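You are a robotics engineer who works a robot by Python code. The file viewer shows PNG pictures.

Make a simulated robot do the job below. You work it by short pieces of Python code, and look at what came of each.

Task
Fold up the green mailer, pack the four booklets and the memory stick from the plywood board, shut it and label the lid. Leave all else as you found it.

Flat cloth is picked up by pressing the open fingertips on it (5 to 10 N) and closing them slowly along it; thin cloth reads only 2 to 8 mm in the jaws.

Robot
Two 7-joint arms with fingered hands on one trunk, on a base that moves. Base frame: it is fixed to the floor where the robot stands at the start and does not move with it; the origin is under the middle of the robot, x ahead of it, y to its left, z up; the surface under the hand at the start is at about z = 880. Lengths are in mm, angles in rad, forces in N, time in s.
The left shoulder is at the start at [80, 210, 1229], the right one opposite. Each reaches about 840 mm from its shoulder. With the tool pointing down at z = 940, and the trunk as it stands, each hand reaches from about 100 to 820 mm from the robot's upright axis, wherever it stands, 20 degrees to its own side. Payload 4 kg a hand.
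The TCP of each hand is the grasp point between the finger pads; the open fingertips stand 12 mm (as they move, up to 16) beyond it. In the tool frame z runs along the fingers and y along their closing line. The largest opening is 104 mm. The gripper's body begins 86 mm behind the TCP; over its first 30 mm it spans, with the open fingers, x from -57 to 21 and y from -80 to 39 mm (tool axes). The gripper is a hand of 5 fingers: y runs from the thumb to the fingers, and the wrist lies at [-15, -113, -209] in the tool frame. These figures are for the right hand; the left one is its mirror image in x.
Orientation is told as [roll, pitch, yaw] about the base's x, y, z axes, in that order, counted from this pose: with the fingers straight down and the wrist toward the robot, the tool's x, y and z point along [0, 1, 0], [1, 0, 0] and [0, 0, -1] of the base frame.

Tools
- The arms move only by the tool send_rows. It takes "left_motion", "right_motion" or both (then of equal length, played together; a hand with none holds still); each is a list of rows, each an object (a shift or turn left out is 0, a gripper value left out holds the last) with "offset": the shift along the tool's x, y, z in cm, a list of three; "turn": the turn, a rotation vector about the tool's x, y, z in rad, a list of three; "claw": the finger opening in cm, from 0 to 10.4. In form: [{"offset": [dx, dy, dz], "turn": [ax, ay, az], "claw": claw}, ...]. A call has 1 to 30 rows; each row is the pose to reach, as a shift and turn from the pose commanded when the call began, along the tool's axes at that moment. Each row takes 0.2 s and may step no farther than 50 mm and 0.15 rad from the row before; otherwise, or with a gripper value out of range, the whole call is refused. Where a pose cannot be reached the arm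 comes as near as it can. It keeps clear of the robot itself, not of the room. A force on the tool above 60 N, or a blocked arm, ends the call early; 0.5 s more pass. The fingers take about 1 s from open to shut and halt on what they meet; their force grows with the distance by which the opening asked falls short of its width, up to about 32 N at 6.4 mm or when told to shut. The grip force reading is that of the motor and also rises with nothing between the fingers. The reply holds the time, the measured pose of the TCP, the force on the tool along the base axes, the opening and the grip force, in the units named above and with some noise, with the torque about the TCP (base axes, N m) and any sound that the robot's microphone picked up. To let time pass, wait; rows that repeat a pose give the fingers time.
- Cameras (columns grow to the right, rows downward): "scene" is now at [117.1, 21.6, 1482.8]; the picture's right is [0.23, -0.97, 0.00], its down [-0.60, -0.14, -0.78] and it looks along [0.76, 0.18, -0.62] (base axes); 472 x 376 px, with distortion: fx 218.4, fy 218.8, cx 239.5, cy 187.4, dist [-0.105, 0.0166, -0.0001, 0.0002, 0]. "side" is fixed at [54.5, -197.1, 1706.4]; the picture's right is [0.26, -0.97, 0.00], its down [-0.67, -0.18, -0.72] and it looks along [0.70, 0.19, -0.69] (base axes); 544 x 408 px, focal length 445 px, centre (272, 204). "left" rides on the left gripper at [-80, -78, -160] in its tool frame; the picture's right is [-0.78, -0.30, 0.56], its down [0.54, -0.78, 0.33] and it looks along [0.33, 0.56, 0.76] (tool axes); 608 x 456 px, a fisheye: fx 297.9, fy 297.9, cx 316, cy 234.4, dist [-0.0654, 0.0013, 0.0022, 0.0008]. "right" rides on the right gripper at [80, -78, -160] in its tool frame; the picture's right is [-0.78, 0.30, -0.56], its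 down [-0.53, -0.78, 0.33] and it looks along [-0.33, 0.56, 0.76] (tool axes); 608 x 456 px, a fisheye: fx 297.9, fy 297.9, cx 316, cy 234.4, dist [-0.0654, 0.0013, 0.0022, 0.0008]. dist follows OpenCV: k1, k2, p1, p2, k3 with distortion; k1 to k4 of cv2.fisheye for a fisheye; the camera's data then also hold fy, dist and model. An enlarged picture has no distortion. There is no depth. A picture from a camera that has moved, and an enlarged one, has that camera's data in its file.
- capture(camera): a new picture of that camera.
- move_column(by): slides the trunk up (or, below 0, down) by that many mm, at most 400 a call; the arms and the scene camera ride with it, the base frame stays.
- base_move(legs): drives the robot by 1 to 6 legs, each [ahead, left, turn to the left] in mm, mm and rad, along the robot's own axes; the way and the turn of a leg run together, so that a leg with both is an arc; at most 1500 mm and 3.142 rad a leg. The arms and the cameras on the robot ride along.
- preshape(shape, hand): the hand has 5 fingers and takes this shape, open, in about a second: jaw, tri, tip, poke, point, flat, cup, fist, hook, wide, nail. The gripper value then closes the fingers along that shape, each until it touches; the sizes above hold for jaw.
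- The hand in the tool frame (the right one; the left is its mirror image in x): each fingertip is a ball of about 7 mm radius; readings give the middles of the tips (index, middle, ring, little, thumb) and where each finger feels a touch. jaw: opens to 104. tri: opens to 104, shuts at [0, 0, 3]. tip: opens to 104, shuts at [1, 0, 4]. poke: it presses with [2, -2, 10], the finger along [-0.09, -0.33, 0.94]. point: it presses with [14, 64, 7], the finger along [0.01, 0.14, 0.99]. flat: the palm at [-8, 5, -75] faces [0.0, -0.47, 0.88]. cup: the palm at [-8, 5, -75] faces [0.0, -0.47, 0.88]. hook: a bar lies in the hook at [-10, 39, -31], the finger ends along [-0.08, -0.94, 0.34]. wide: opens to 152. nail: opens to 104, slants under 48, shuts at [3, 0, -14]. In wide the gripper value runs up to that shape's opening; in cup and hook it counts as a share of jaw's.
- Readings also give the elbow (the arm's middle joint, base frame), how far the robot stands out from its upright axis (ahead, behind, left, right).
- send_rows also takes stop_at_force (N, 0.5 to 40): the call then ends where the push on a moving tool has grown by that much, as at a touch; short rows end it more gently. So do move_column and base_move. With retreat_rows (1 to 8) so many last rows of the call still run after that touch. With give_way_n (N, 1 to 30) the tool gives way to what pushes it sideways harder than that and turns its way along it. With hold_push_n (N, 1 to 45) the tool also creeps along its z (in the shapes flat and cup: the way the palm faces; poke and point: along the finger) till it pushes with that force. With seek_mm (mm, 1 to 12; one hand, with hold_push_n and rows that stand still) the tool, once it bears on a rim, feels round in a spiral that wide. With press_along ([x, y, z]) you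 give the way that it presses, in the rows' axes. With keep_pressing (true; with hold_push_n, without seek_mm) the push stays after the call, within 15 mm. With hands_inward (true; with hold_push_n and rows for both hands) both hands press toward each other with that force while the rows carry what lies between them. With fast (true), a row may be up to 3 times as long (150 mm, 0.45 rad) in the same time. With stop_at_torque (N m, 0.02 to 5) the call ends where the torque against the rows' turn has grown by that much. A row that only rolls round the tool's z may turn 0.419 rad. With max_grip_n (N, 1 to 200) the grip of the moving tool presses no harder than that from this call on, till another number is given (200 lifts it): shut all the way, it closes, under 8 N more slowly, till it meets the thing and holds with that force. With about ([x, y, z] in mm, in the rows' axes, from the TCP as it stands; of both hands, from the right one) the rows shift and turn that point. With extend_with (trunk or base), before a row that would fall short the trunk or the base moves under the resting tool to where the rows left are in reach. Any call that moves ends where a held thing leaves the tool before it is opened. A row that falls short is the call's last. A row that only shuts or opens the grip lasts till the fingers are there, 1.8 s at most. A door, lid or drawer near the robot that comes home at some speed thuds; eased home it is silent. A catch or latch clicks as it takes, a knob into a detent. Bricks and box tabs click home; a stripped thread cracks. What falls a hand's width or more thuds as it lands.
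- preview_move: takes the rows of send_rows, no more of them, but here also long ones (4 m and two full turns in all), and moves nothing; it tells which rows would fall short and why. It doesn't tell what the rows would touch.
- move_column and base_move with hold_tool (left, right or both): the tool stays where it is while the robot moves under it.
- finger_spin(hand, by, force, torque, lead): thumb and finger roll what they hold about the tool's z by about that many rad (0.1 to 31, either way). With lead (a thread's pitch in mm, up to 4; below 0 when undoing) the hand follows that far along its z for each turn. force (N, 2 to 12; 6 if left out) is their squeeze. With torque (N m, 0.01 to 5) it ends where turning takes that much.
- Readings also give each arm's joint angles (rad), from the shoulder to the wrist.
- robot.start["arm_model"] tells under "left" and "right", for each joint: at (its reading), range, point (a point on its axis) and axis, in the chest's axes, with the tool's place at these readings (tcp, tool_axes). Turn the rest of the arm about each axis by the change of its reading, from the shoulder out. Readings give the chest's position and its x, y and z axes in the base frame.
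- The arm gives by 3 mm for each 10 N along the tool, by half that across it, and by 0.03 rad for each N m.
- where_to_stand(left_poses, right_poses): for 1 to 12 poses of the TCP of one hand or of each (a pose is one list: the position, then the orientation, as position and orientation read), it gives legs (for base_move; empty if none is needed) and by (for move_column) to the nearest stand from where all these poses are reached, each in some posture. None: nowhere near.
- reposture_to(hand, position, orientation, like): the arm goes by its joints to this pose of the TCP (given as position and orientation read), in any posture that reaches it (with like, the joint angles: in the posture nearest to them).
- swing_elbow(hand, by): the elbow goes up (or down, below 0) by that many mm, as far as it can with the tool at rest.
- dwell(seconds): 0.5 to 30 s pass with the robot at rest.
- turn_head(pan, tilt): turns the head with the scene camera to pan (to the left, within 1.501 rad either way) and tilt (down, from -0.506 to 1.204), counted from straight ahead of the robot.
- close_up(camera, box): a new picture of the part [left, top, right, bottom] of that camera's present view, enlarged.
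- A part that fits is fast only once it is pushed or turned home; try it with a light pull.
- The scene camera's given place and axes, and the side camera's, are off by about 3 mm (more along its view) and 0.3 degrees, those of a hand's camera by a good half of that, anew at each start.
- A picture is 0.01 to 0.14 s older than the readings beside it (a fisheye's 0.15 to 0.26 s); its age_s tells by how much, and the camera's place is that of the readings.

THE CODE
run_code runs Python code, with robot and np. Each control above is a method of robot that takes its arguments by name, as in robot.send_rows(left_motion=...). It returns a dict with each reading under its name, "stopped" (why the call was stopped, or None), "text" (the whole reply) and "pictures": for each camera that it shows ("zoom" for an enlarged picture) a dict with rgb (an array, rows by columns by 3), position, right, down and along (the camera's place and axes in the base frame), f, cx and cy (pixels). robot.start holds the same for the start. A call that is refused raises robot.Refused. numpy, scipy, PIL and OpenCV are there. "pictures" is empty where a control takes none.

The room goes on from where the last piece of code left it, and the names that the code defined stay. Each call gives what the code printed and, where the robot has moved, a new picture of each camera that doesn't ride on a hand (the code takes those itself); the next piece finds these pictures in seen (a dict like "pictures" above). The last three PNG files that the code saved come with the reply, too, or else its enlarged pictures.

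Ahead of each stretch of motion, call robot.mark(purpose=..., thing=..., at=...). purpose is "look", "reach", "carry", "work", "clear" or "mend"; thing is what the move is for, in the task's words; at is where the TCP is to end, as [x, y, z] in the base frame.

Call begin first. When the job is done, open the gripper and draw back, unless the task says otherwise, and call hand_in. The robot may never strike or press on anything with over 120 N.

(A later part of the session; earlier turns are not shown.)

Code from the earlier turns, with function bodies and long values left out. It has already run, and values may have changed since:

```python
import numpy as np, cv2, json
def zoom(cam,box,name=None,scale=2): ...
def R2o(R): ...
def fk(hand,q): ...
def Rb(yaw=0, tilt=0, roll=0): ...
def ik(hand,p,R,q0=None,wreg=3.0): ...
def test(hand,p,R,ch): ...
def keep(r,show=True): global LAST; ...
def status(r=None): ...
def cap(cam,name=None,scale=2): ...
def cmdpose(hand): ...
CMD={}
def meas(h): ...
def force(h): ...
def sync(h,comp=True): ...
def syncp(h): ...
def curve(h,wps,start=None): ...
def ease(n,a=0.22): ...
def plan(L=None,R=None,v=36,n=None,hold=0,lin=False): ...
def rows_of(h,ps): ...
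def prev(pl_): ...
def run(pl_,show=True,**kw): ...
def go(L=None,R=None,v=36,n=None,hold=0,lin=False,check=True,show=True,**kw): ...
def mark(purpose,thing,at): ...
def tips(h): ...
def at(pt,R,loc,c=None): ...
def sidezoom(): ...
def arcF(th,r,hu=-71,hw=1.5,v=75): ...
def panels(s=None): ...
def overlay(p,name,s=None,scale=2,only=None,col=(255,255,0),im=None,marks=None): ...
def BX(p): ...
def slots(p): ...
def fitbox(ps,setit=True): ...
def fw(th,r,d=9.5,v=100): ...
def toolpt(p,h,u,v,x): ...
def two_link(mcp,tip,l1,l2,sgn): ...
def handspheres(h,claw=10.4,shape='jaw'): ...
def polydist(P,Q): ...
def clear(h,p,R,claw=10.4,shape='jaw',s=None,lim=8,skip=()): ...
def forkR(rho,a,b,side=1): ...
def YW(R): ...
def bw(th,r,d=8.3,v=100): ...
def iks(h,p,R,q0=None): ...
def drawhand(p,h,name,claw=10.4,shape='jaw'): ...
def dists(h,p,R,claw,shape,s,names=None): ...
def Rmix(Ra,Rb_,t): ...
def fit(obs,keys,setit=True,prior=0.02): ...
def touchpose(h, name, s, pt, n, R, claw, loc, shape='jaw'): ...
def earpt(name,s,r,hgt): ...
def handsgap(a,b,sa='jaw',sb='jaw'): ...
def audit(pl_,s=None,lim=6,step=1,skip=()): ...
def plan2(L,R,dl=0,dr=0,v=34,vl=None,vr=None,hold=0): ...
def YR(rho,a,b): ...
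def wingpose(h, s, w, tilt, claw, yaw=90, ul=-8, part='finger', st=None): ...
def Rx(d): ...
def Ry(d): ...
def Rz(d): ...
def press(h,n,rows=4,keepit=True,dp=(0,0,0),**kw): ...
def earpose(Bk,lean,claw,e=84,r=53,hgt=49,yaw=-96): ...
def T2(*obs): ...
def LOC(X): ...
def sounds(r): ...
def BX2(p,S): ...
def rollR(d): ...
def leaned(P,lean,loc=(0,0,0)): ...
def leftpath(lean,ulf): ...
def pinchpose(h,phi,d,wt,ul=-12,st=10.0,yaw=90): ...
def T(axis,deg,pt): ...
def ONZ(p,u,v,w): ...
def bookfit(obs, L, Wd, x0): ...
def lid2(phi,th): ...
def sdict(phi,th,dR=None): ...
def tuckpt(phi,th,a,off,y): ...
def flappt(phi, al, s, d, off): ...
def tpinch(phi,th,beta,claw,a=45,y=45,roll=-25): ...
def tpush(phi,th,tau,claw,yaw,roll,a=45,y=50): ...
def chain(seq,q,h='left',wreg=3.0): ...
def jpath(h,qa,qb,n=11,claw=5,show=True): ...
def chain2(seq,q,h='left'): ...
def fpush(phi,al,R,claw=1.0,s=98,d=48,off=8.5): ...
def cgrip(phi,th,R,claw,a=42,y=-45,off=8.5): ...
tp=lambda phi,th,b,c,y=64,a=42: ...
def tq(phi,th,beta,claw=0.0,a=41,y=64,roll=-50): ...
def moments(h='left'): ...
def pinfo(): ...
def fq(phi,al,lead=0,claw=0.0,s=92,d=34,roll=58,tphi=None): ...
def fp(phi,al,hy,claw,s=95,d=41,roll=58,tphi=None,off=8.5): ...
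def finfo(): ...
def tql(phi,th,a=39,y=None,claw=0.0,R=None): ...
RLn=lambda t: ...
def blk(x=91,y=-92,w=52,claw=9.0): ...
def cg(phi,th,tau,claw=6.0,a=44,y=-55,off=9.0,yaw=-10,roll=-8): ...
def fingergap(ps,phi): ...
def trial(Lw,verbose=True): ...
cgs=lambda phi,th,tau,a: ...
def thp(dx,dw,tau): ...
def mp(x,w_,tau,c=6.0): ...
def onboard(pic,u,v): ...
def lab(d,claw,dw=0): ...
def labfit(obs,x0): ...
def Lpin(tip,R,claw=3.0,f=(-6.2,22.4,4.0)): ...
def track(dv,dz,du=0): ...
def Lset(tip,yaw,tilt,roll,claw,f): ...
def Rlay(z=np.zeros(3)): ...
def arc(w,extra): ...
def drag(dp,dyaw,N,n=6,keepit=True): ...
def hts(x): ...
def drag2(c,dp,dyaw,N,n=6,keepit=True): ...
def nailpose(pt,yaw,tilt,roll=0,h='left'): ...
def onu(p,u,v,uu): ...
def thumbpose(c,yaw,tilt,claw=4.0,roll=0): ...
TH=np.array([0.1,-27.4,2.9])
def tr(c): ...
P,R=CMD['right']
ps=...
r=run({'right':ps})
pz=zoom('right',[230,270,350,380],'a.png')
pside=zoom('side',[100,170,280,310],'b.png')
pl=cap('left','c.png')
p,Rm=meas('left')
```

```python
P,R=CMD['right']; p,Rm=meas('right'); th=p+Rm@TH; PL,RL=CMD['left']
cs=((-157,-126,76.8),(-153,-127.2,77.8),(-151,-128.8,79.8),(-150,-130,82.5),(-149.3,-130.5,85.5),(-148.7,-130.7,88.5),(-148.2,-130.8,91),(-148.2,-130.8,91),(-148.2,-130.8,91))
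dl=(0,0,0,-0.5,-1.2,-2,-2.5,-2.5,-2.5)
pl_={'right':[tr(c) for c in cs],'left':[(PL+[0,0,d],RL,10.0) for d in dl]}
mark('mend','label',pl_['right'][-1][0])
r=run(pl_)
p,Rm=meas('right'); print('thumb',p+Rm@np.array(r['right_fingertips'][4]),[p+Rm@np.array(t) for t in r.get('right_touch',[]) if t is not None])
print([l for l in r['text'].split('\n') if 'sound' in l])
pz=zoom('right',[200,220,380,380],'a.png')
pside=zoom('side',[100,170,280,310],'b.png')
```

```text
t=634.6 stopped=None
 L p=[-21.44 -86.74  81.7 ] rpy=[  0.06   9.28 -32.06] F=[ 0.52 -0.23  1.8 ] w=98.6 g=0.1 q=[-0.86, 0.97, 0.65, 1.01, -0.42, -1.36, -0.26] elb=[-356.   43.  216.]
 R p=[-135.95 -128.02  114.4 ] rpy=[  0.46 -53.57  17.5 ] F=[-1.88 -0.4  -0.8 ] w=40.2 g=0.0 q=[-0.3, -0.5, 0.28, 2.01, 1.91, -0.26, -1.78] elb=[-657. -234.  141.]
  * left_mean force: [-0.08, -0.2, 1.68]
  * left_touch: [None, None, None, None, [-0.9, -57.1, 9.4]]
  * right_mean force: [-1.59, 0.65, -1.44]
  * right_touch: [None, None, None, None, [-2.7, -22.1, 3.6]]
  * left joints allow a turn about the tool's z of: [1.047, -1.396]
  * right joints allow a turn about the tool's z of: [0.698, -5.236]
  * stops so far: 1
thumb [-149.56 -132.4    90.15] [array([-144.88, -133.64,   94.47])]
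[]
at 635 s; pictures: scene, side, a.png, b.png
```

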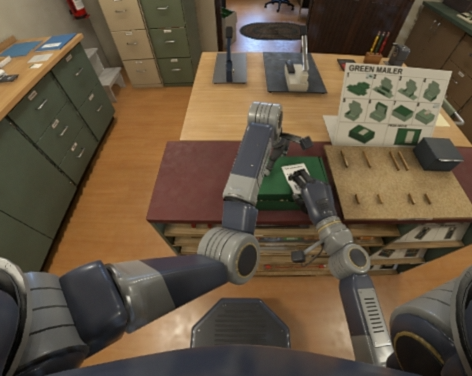

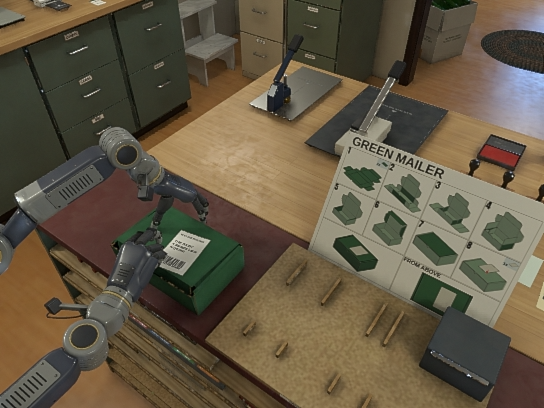

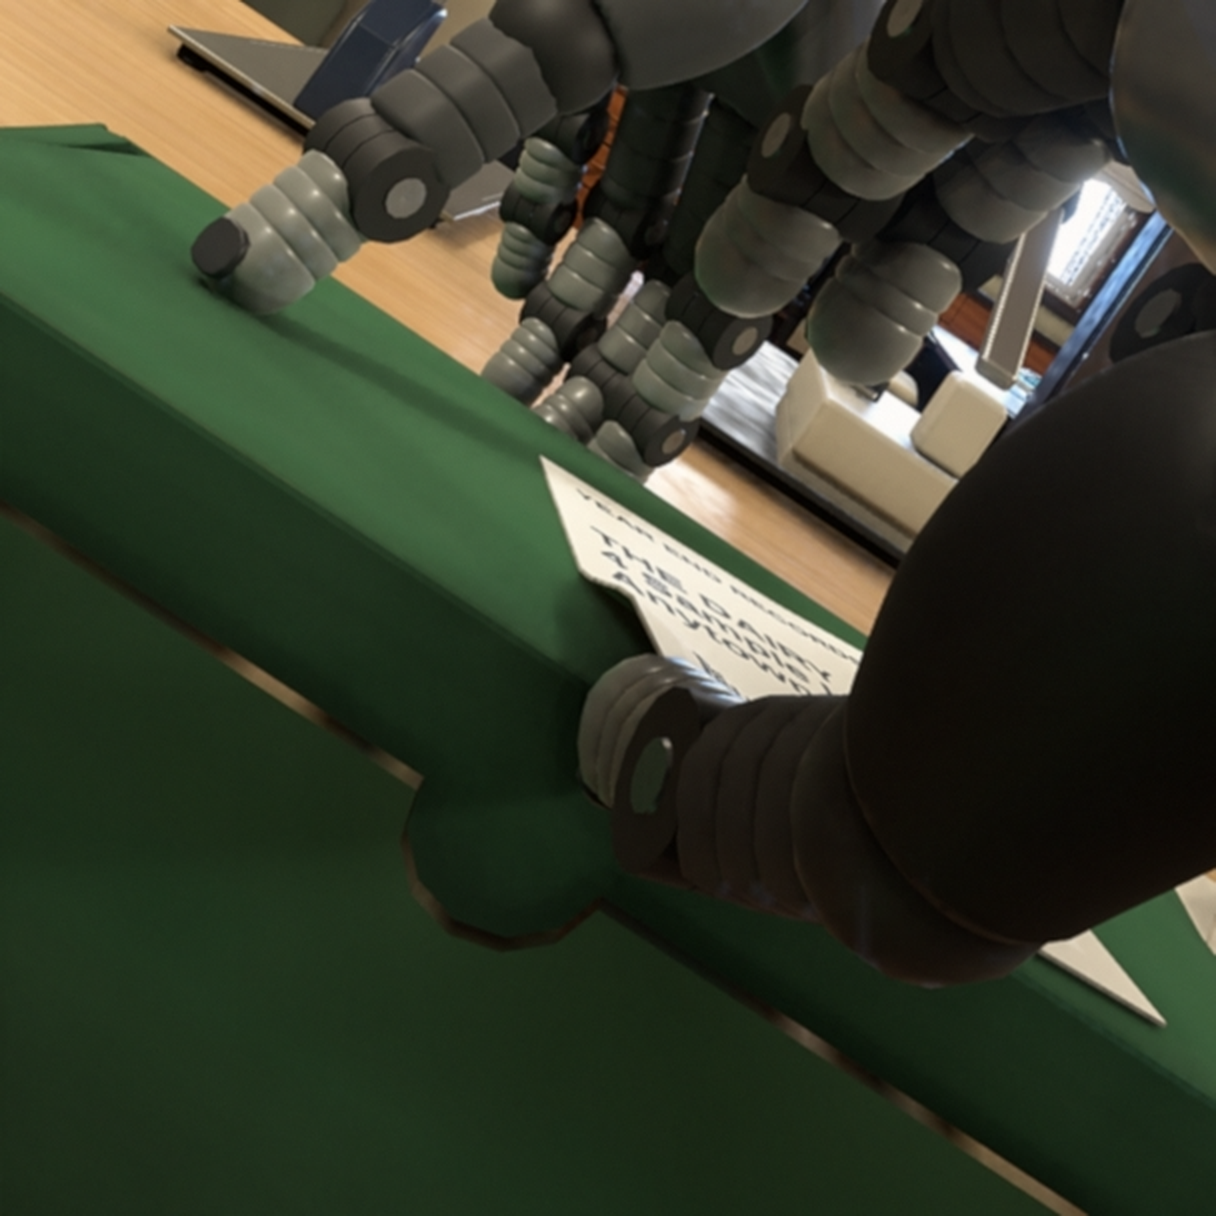

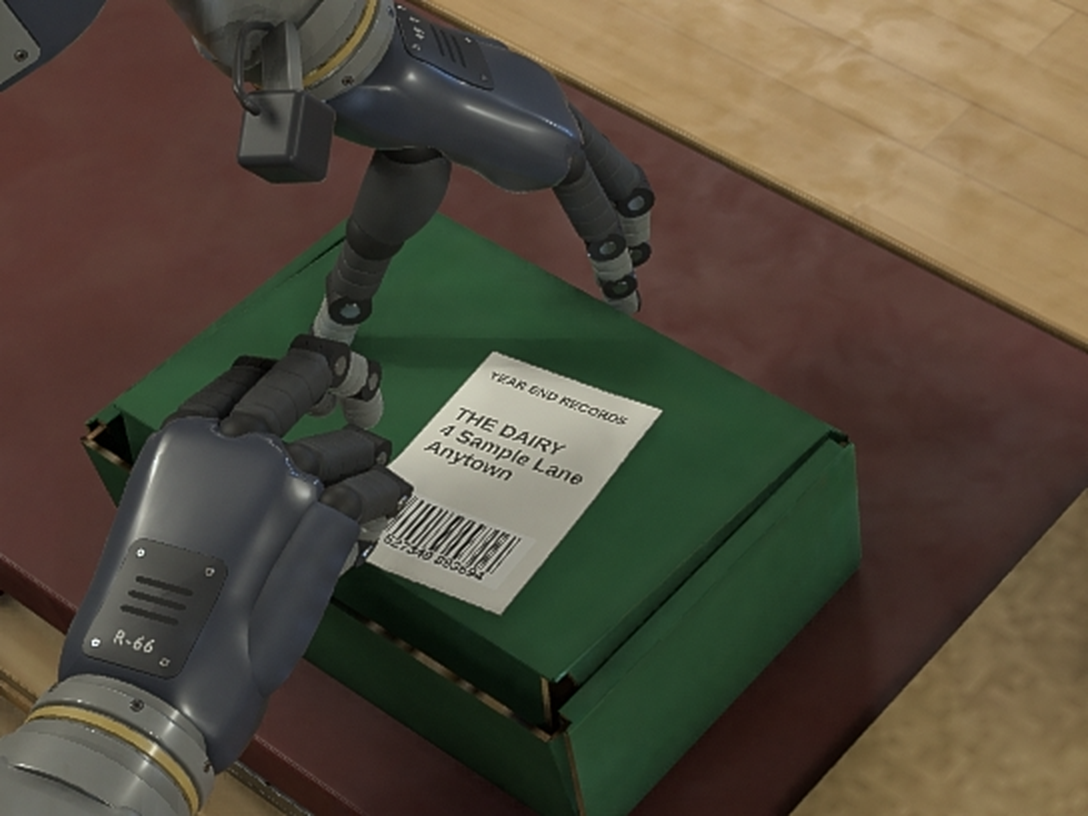

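```python
P,R=CMD['right']; PL,RL=CMD['left']
ds=((0.5,-0.3,2),(1.2,-0.6,4.5),(2,-1,7),(3.2,-1.3,9),(4.5,-1.5,10.5),(4.5,-1.5,10.5),(4.5,-1.5,10.5))
dl=(-0.4,-0.8,-1.2,-1.6,-2,-2,-2)
pl_={'right':[(P+np.array(d),R,4.0) for d in ds],'left':[(PL+[0,0,d],RL,10.0) for d in dl]}
mark('mend','label',pl_['right'][-1][0])
r=run(pl_)
p,Rm=meas('right'); print('thumb',p+Rm@np.array(r['right_fingertips'][4]),[p+Rm@np.array(t) for t in r.get('right_touch',[]) if t is not None])
print([l for l in r['text'].split('\n') if 'sound' in l])
pz=zoom('right',[200,220,380,380],'a.png')
pside=zoom('side',[100,170,280,310],'b.png')
pl=cap('left','c.png')
```

```text
t=636.2 stopped=None
 L p=[-20.45 -87.65  81.8 ] rpy=[  0.     9.45 -32.06] F=[-0.37  1.25  3.6 ] w=91.4 g=0.0 q=[-0.86, 0.97, 0.65, 1.0, -0.42, -1.36, -0.26] elb=[-358.   44.  215.]
 R p=[-132.84 -129.72  125.6 ] rpy=[  0.23 -53.63  17.62] F=[-1.16 -1.73 -1.2 ] w=38.6 g=0.1 q=[-0.39, -0.5, 0.35, 2.04, 1.81, -0.23, -1.65] elb=[-652. -243.  144.]
  * left_mean force: [0.15, 0.74, 4.24]
  * left_touch: [[-10.4, 51.4, -2.3], None, None, None, [-1.4, -59.1, 7.4]]
  * right_mean force: [-2.5, -0.99, -1.06]
  * right_touch: [None, None, None, None, [-4.9, -22.2, 4.0]]
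  * left joints allow a turn about the tool's z of: [1.047, -1.396]
  * right joints allow a turn about the tool's z of: [2.443, -5.236]
  * stops so far: 1
thumb [-145.01 -134.94  101.28] [array([-140.82, -137.38,  105.34])]
[]
at 639 s; pictures: scene, side, a.png, b.png, c.png
```

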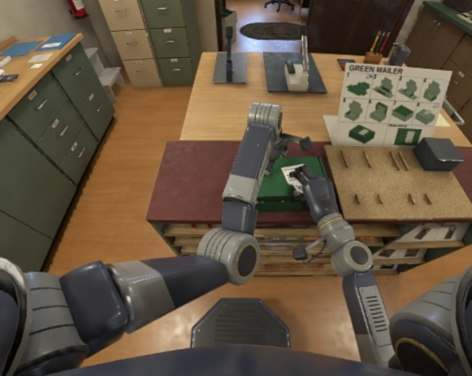

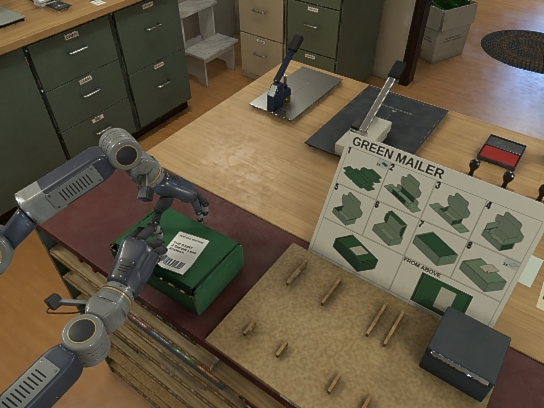

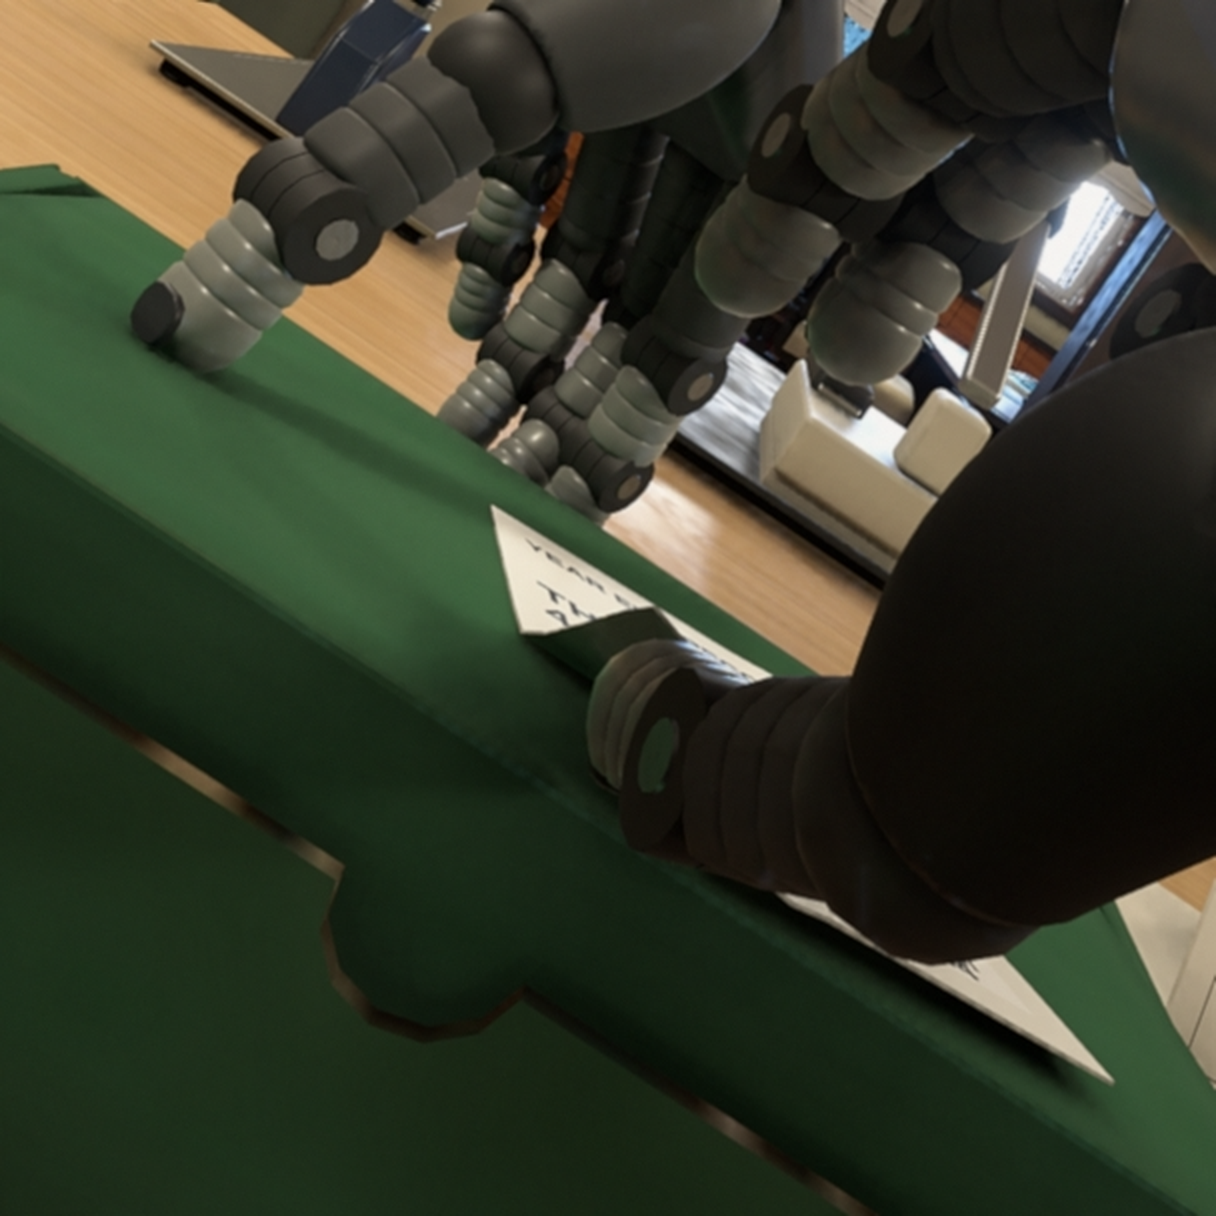

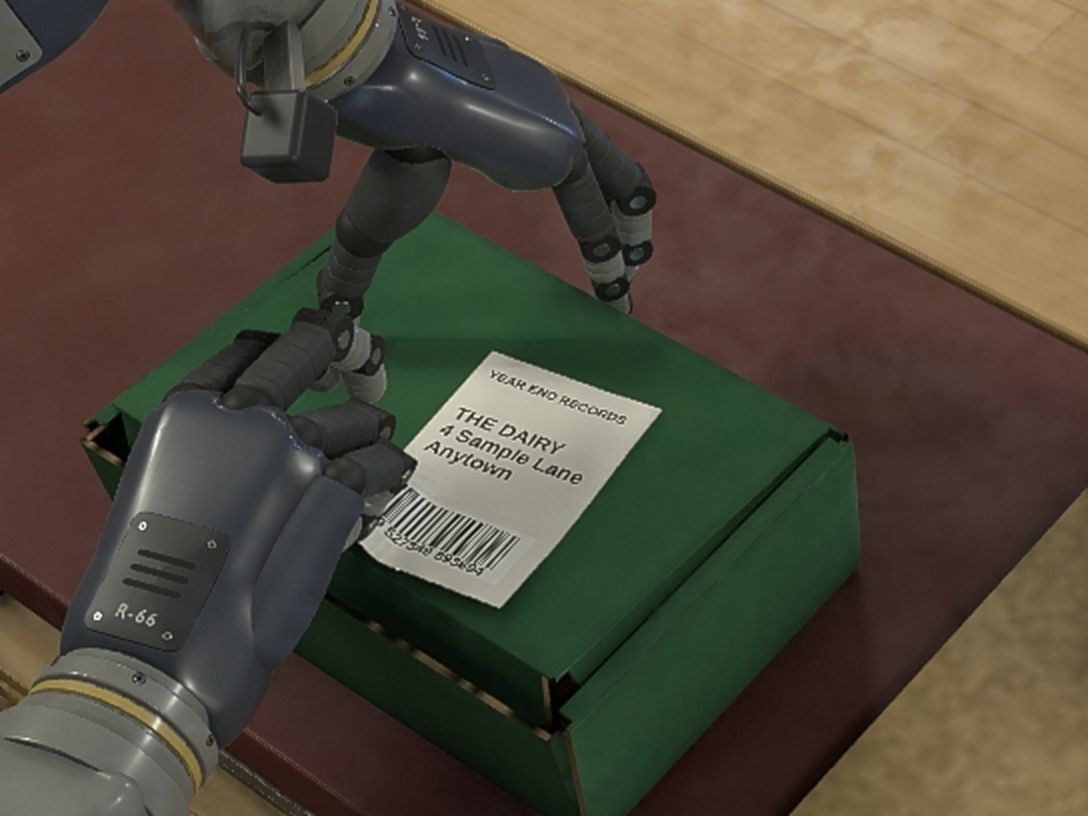

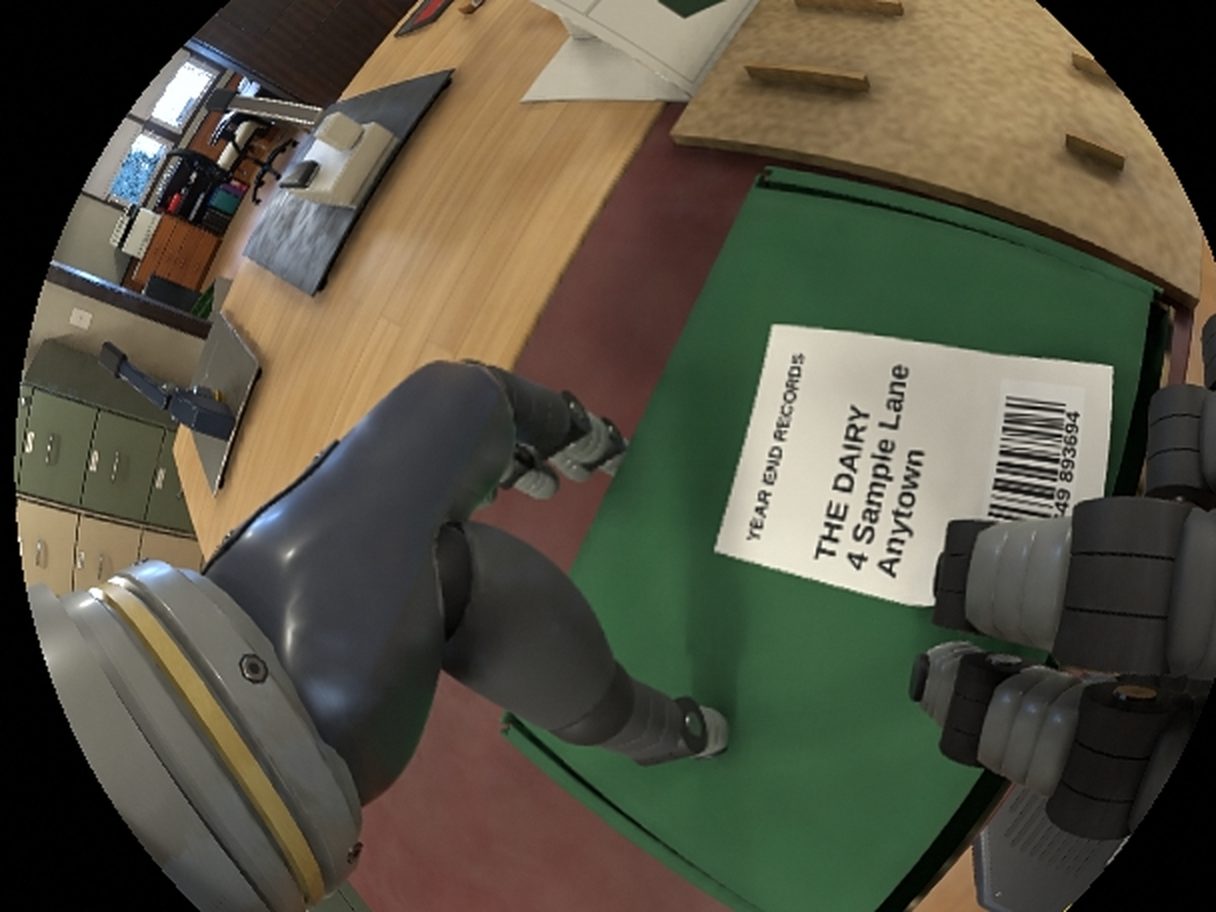

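```python
P,R=CMD['right']; PL,RL=CMD['left']
ds=((2,-2,-0.5),(4.5,-5,-1.5),(7.5,-8,-2.5),(10.5,-11,-3),(13,-13,-3.3),(14,-14,-3.3),(14,-14,-3.3),(14,-14,-3.3))
pl_={'right':[(P+np.array(d),R,4.0) for d in ds]}
mark('mend','label',pl_['right'][-1][0])
r=run(pl_,stop_at_force=7)
p,Rm=meas('right'); print('thumb',p+Rm@np.array(r['right_fingertips'][4]),[p+Rm@np.array(t) for t in r.get('right_touch',[]) if t is not None])
print([l for l in r['text'].split('\n') if 'sound' in l])
pz=zoom('right',[200,220,380,380],'a.png')
pside=zoom('side',[135,215,225,283],'b.png')
pscene=zoom('scene',[260,150,340,214],'c.png')
```

```text
t=642.1 stopped=None
 L p=[-21.69 -86.09  79.1 ] rpy=[  0.     9.45 -32.11] F=[ 0.99 -0.91  1.7 ] w=90.9 g=0.1 q=[-0.86, 0.97, 0.65, 1.01, -0.42, -1.36, -0.26] elb=[-359.   45.  213.]
 R p=[-118.37 -141.73  122.1 ] rpy=[  0.34 -53.69  17.5 ] F=[0.7 0.7 0.3] w=38.5 g=0.0 q=[-0.42, -0.45, 0.43, 1.99, 1.77, -0.28, -1.59] elb=[-639. -240.  133.]
  * left_mean force: [1.83, -0.51, 2.36]
  * left_touch: [[-8.9, 42.6, 2.1], None, None, None, [-1.0, -53.9, 8.0]]
  * right_mean force: [0.42, 0.16, -0.32]
  * right joints allow a turn about the tool's z of: [2.618, -5.236]
  * stops so far: 1
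thumb [-131.97 -145.58   97.48] []
[]
at 645 s; pictures: scene, side, a.png, b.png, c.png
```

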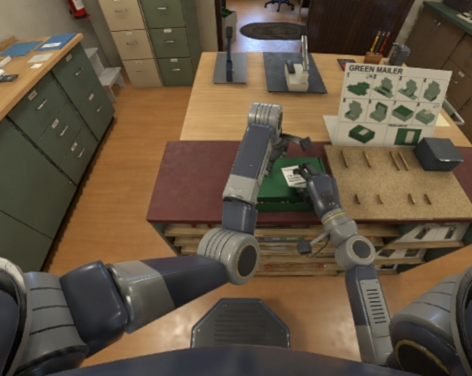

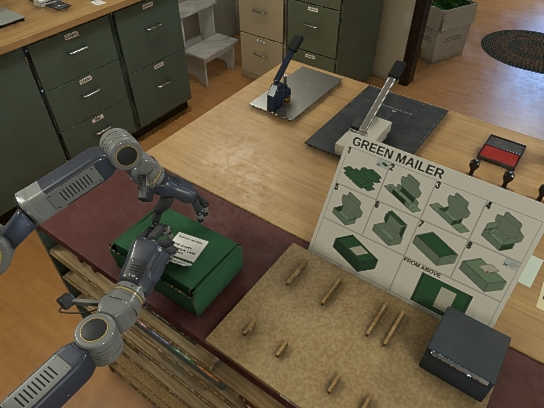

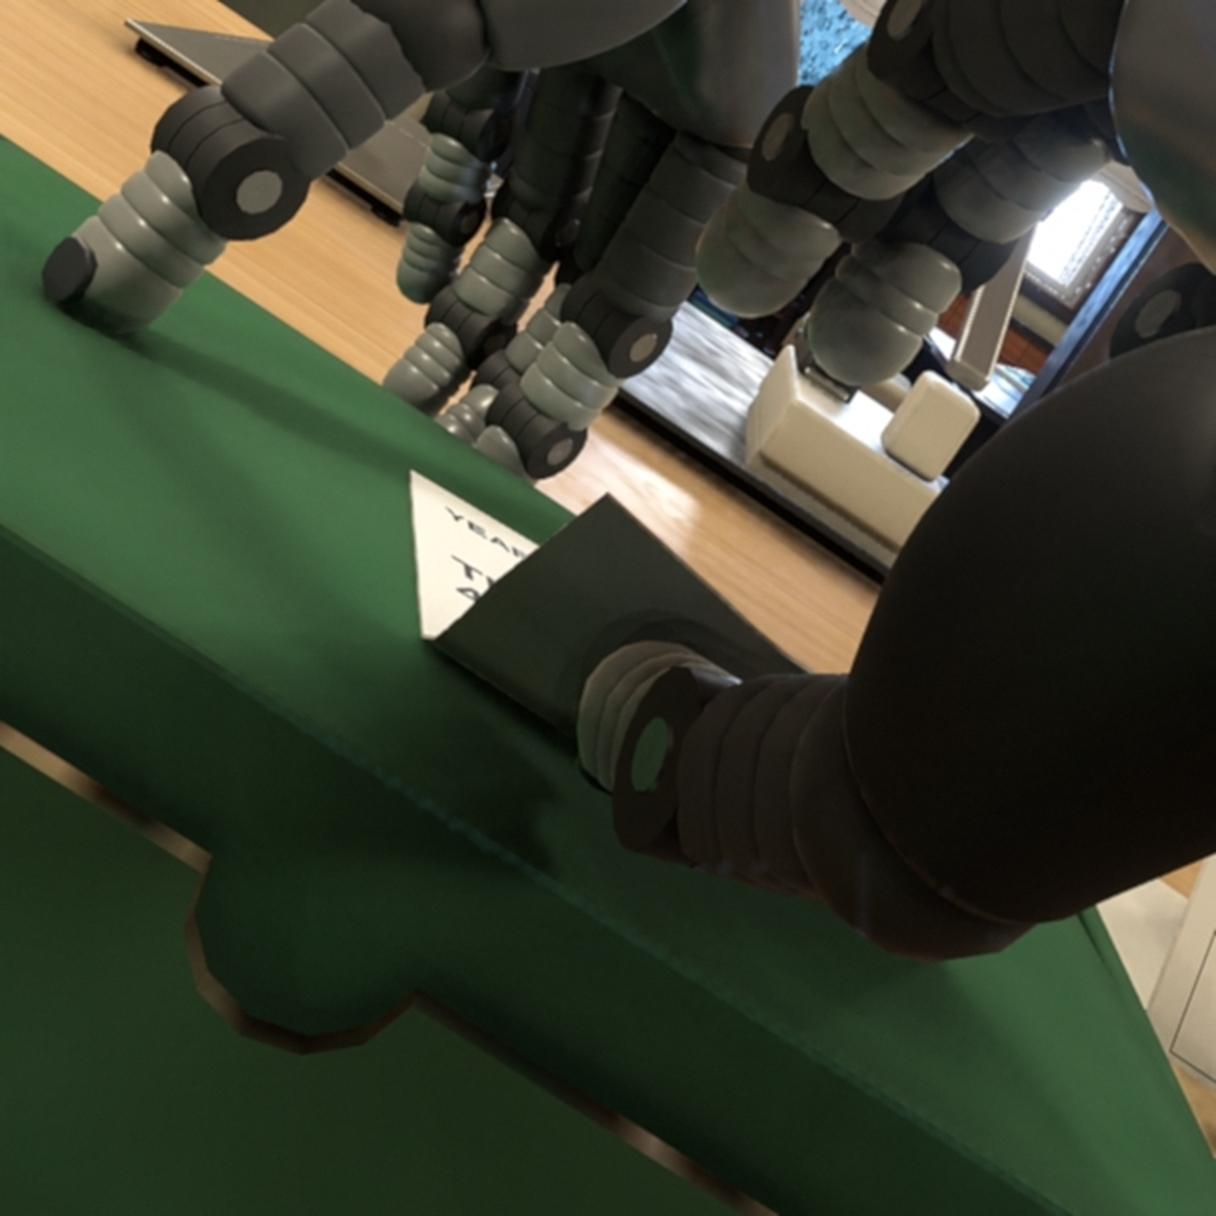

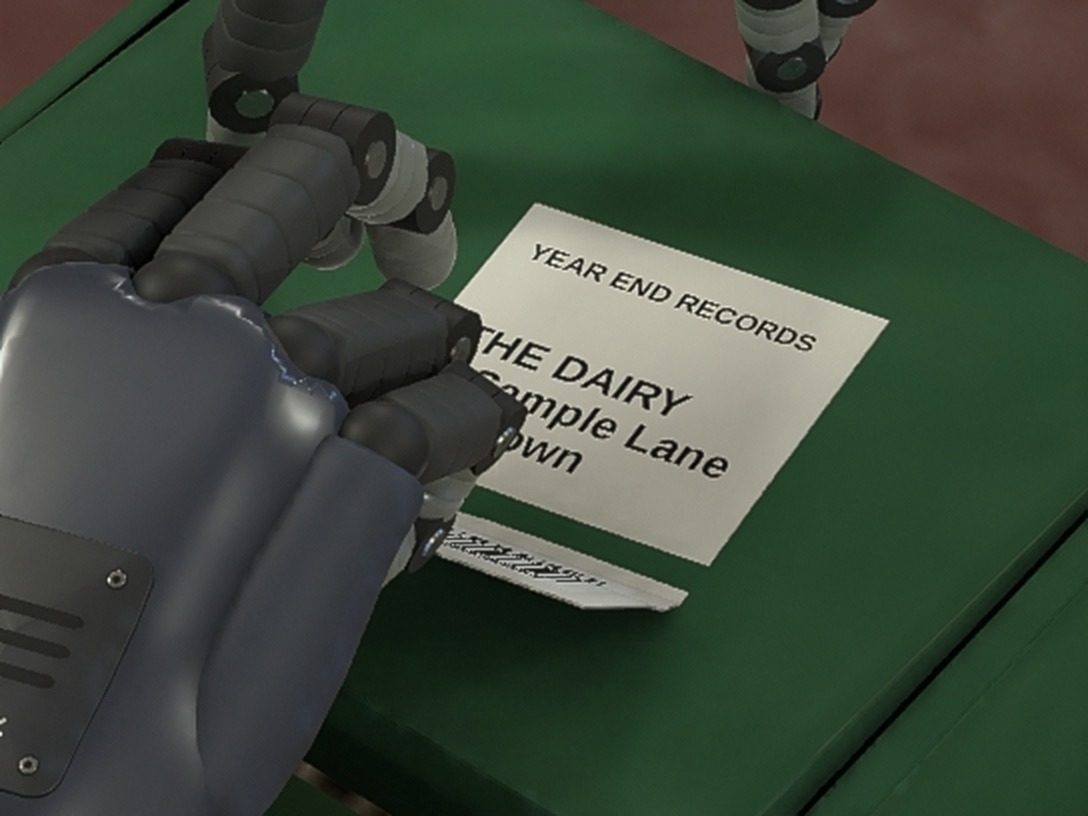

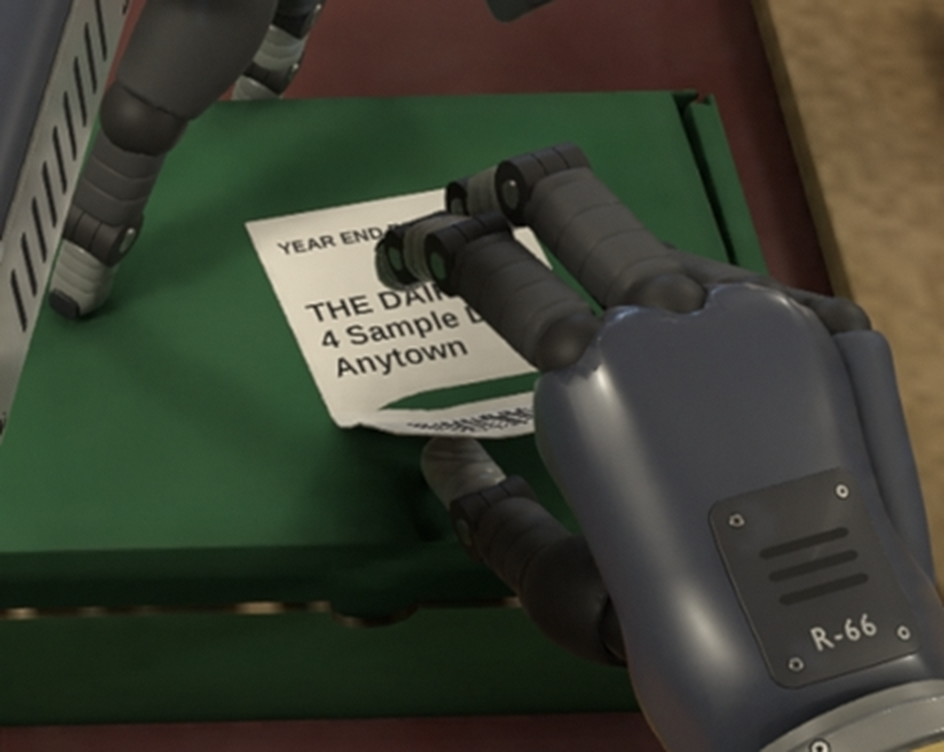

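```python
pz=zoom('right',[200,220,380,380],'a.png')
pside=zoom('side',[160,245,210,282],'b.png')
plz=zoom('left',[400,130,600,330],'c.png')
```

```text
at 649 s; pictures: a.png, b.png, c.png
```

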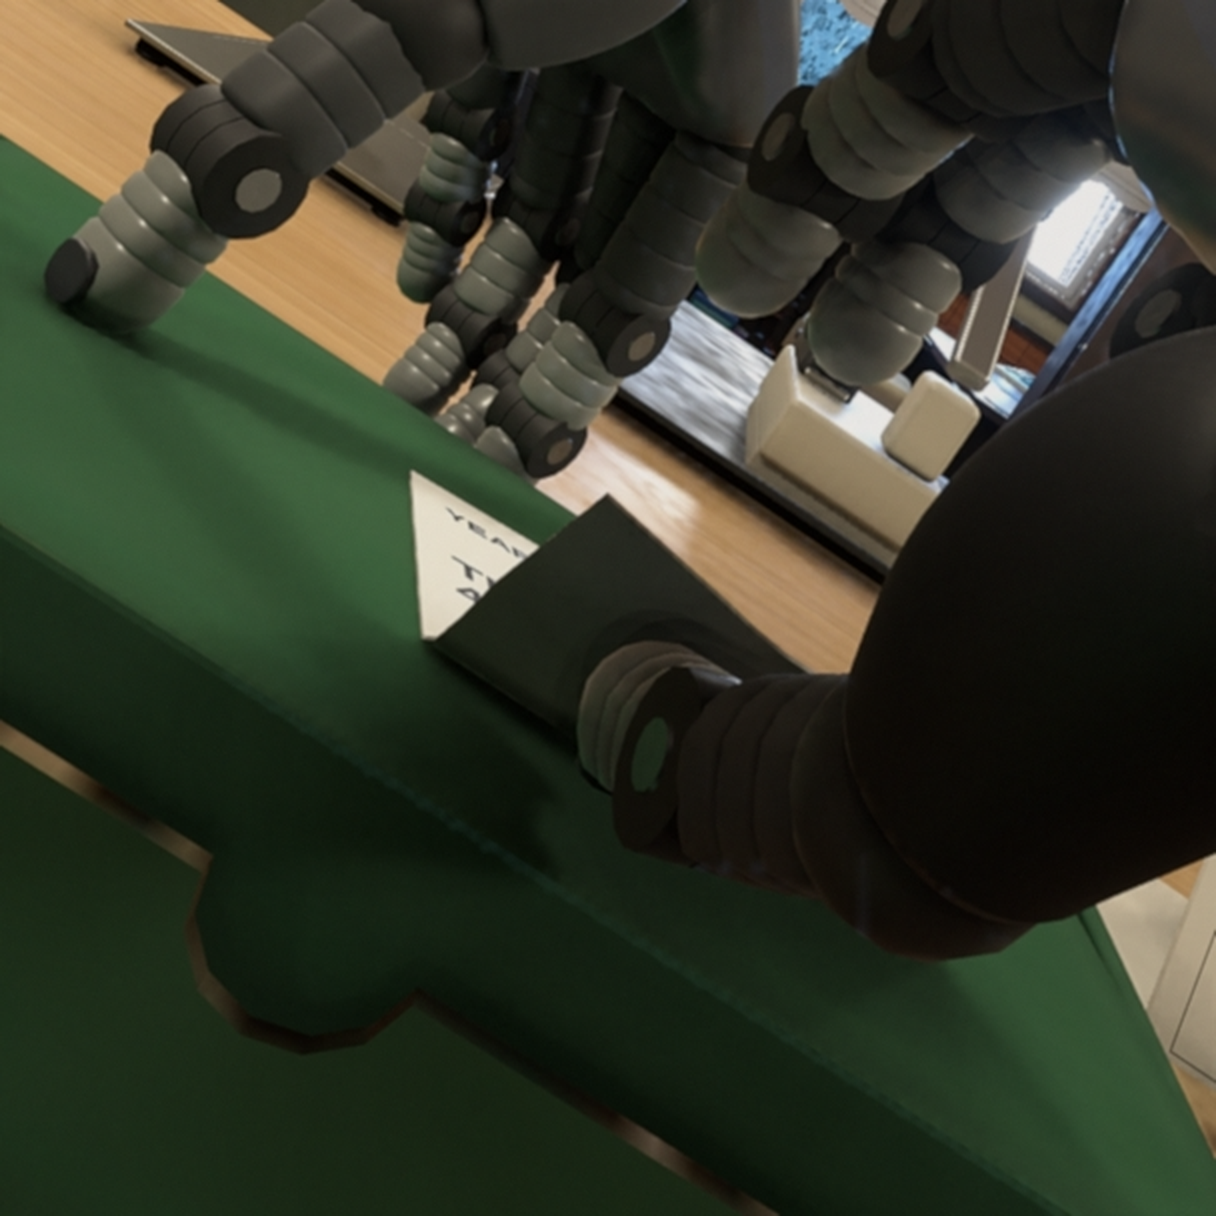

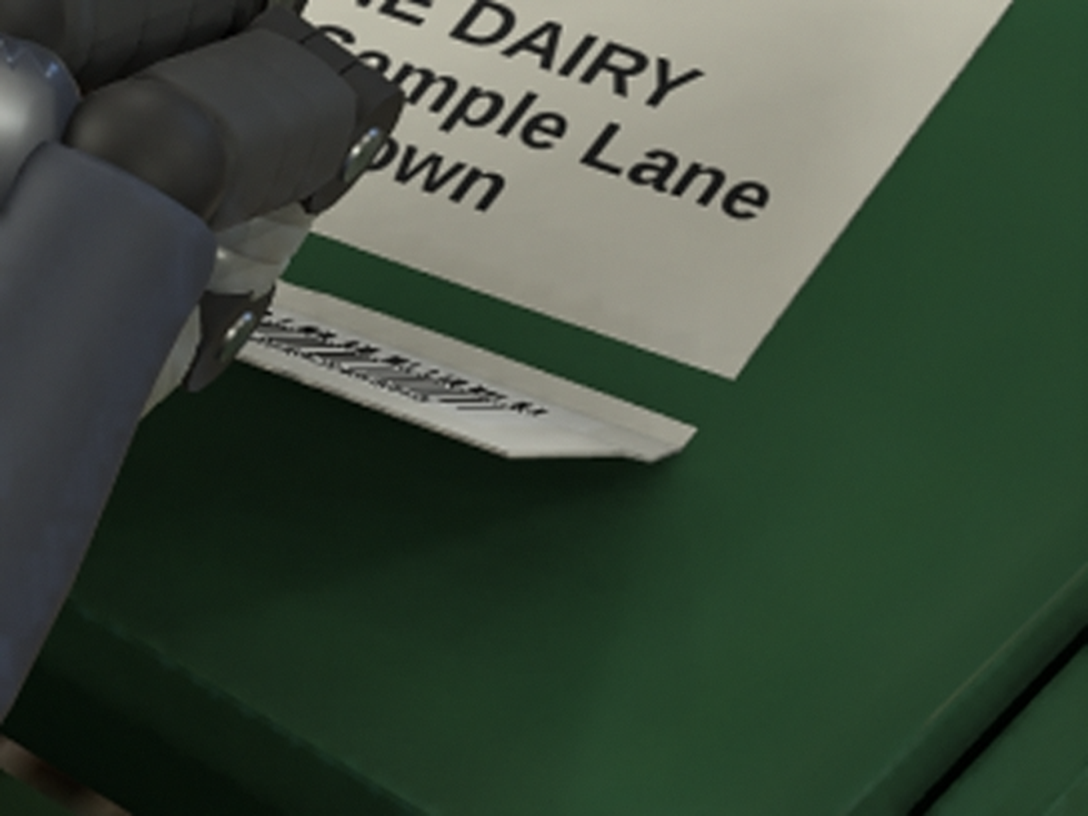

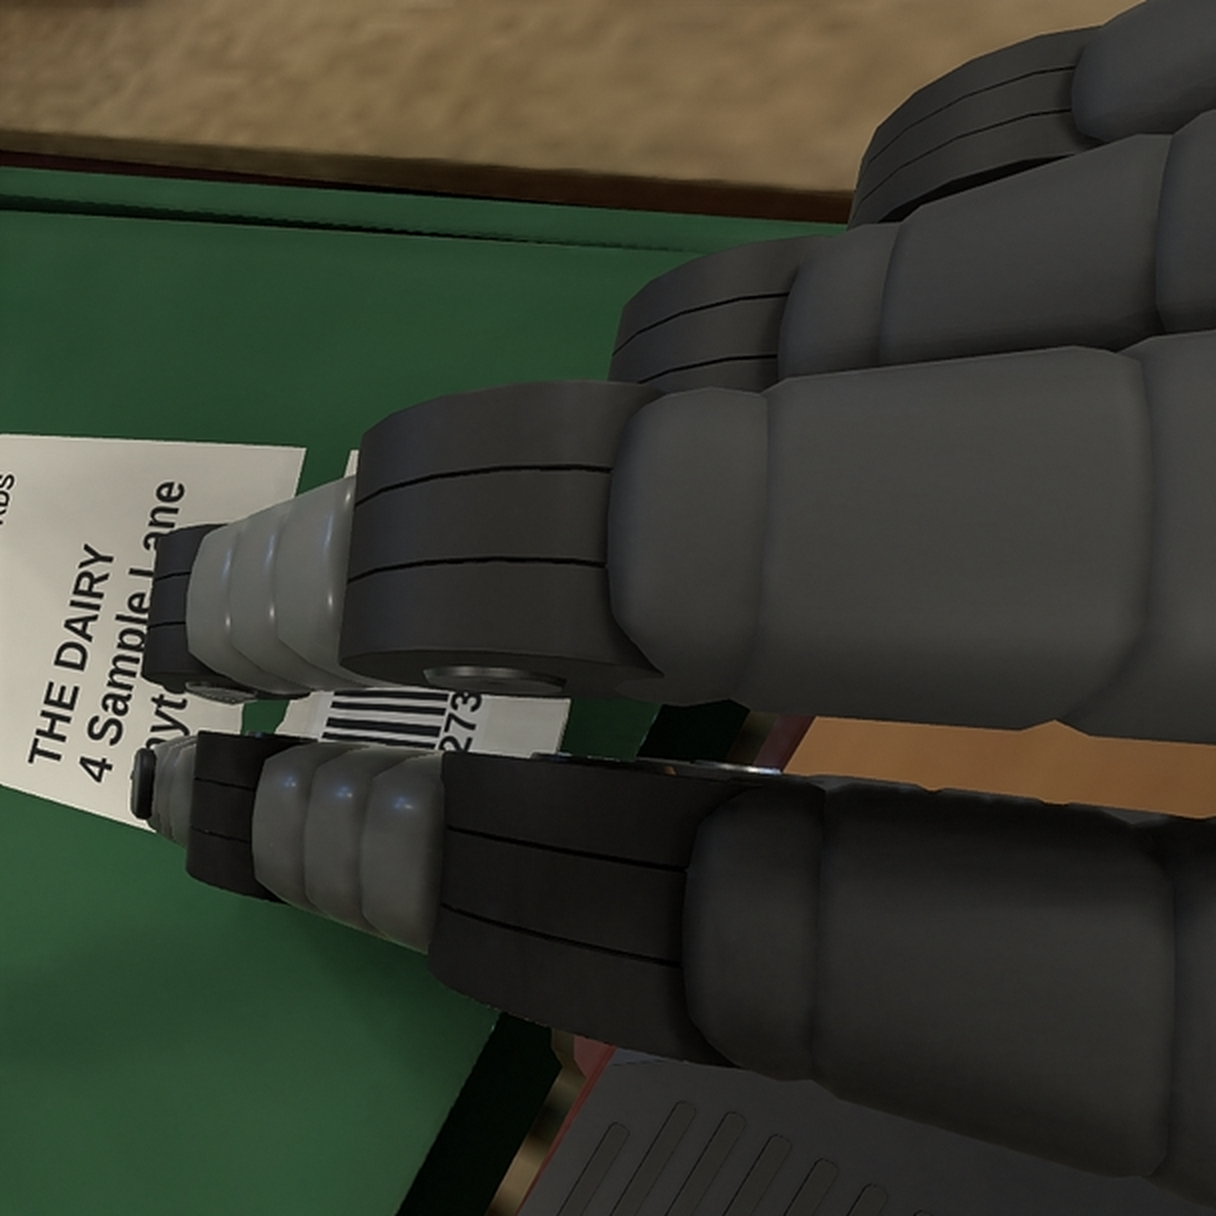

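```python
P,R=CMD['right']; yv=R[:,1]
cl=[4.0,3.6,3.1,2.6,2.1,1.6,1.1,0.6,0,0,0,0,0]
lag=[0,0,0,1.5,3.8,6.2,8.7,11.2,13.7,16.2,18.5,19.5,19.5]
side=[.15,.35,.55,.75,.9,1,1,1,1,1,1,1,1]
ps=[(P+np.array([3.0,-15,0.5])*s-yv*l,R,c) for c,l,s in zip(cl,lag,side)]
ps+=[ps[-1]]*2
mark('mend','label',ps[-1][0])
if prev({'right':ps}):
    r=run({'right':ps},max_grip_n=12)
    p,Rm=meas('right'); print('tips',[(p+Rm@np.array(t)).round(1) for t in r['right_fingertips']],r['right_fingertips'])
    pz=zoom('right',[200,220,380,380],'a.png')
    pside=zoom('side',[135,215,225,283],'b.png')
    pscene=zoom('scene',[260,150,340,214],'c.png')
```

```text
preview: every row is in reach
t=653.4 stopped=None
 L p=[-21.76 -85.9   78.9 ] rpy=[  0.06   9.22 -32.11] F=[ 0.45 -0.04  1.4 ] w=90.8 g=0.1 q=[-0.86, 0.96, 0.65, 1.01, -0.41, -1.35, -0.26] elb=[-359.   45.  213.]
 R p=[-125.79 -161.19  106.7 ] rpy=[  0.4  -53.51  17.39] F=[-0.67  1.46  1.1 ] w=0.0 g=12.2 q=[-0.31, -0.46, 0.42, 1.95, 1.91, -0.39, -1.73] elb=[-647. -230.  136.]
  * left_mean force: [0.06, 0.31, 0.88]
  * left_touch: [None, None, None, None, [-1.3, -55.0, 8.4]]
  * right_mean force: [-1.0, 0.05, 0.6]
  * right_touch: [[10.3, 2.4, 3.2], [-9.0, 0.2, 1.9], None, None, [-0.4, -0.1, 4.7]]
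  * right joints allow a turn about the tool's z of: [2.443, -5.061]
  * stops so far: 1
tips [array([-121.7, -151.4,  108.6]), array([-117.4, -168.4,  108.3]), array([-170.3, -202.1,  138.3]), array([-170.7, -213.6,  141.2]), array([-127. , -161.2,  101.7])] [[8.1, 5.6, 4.4], [-9.4, 4.8, 3.7], [-25.3, -7.1, -62.9], [-36.1, -7.1, -67.8], [0.3, -4.7, 2.0]]
at 656 s; pictures: scene, side, a.png, b.png, c.png
```

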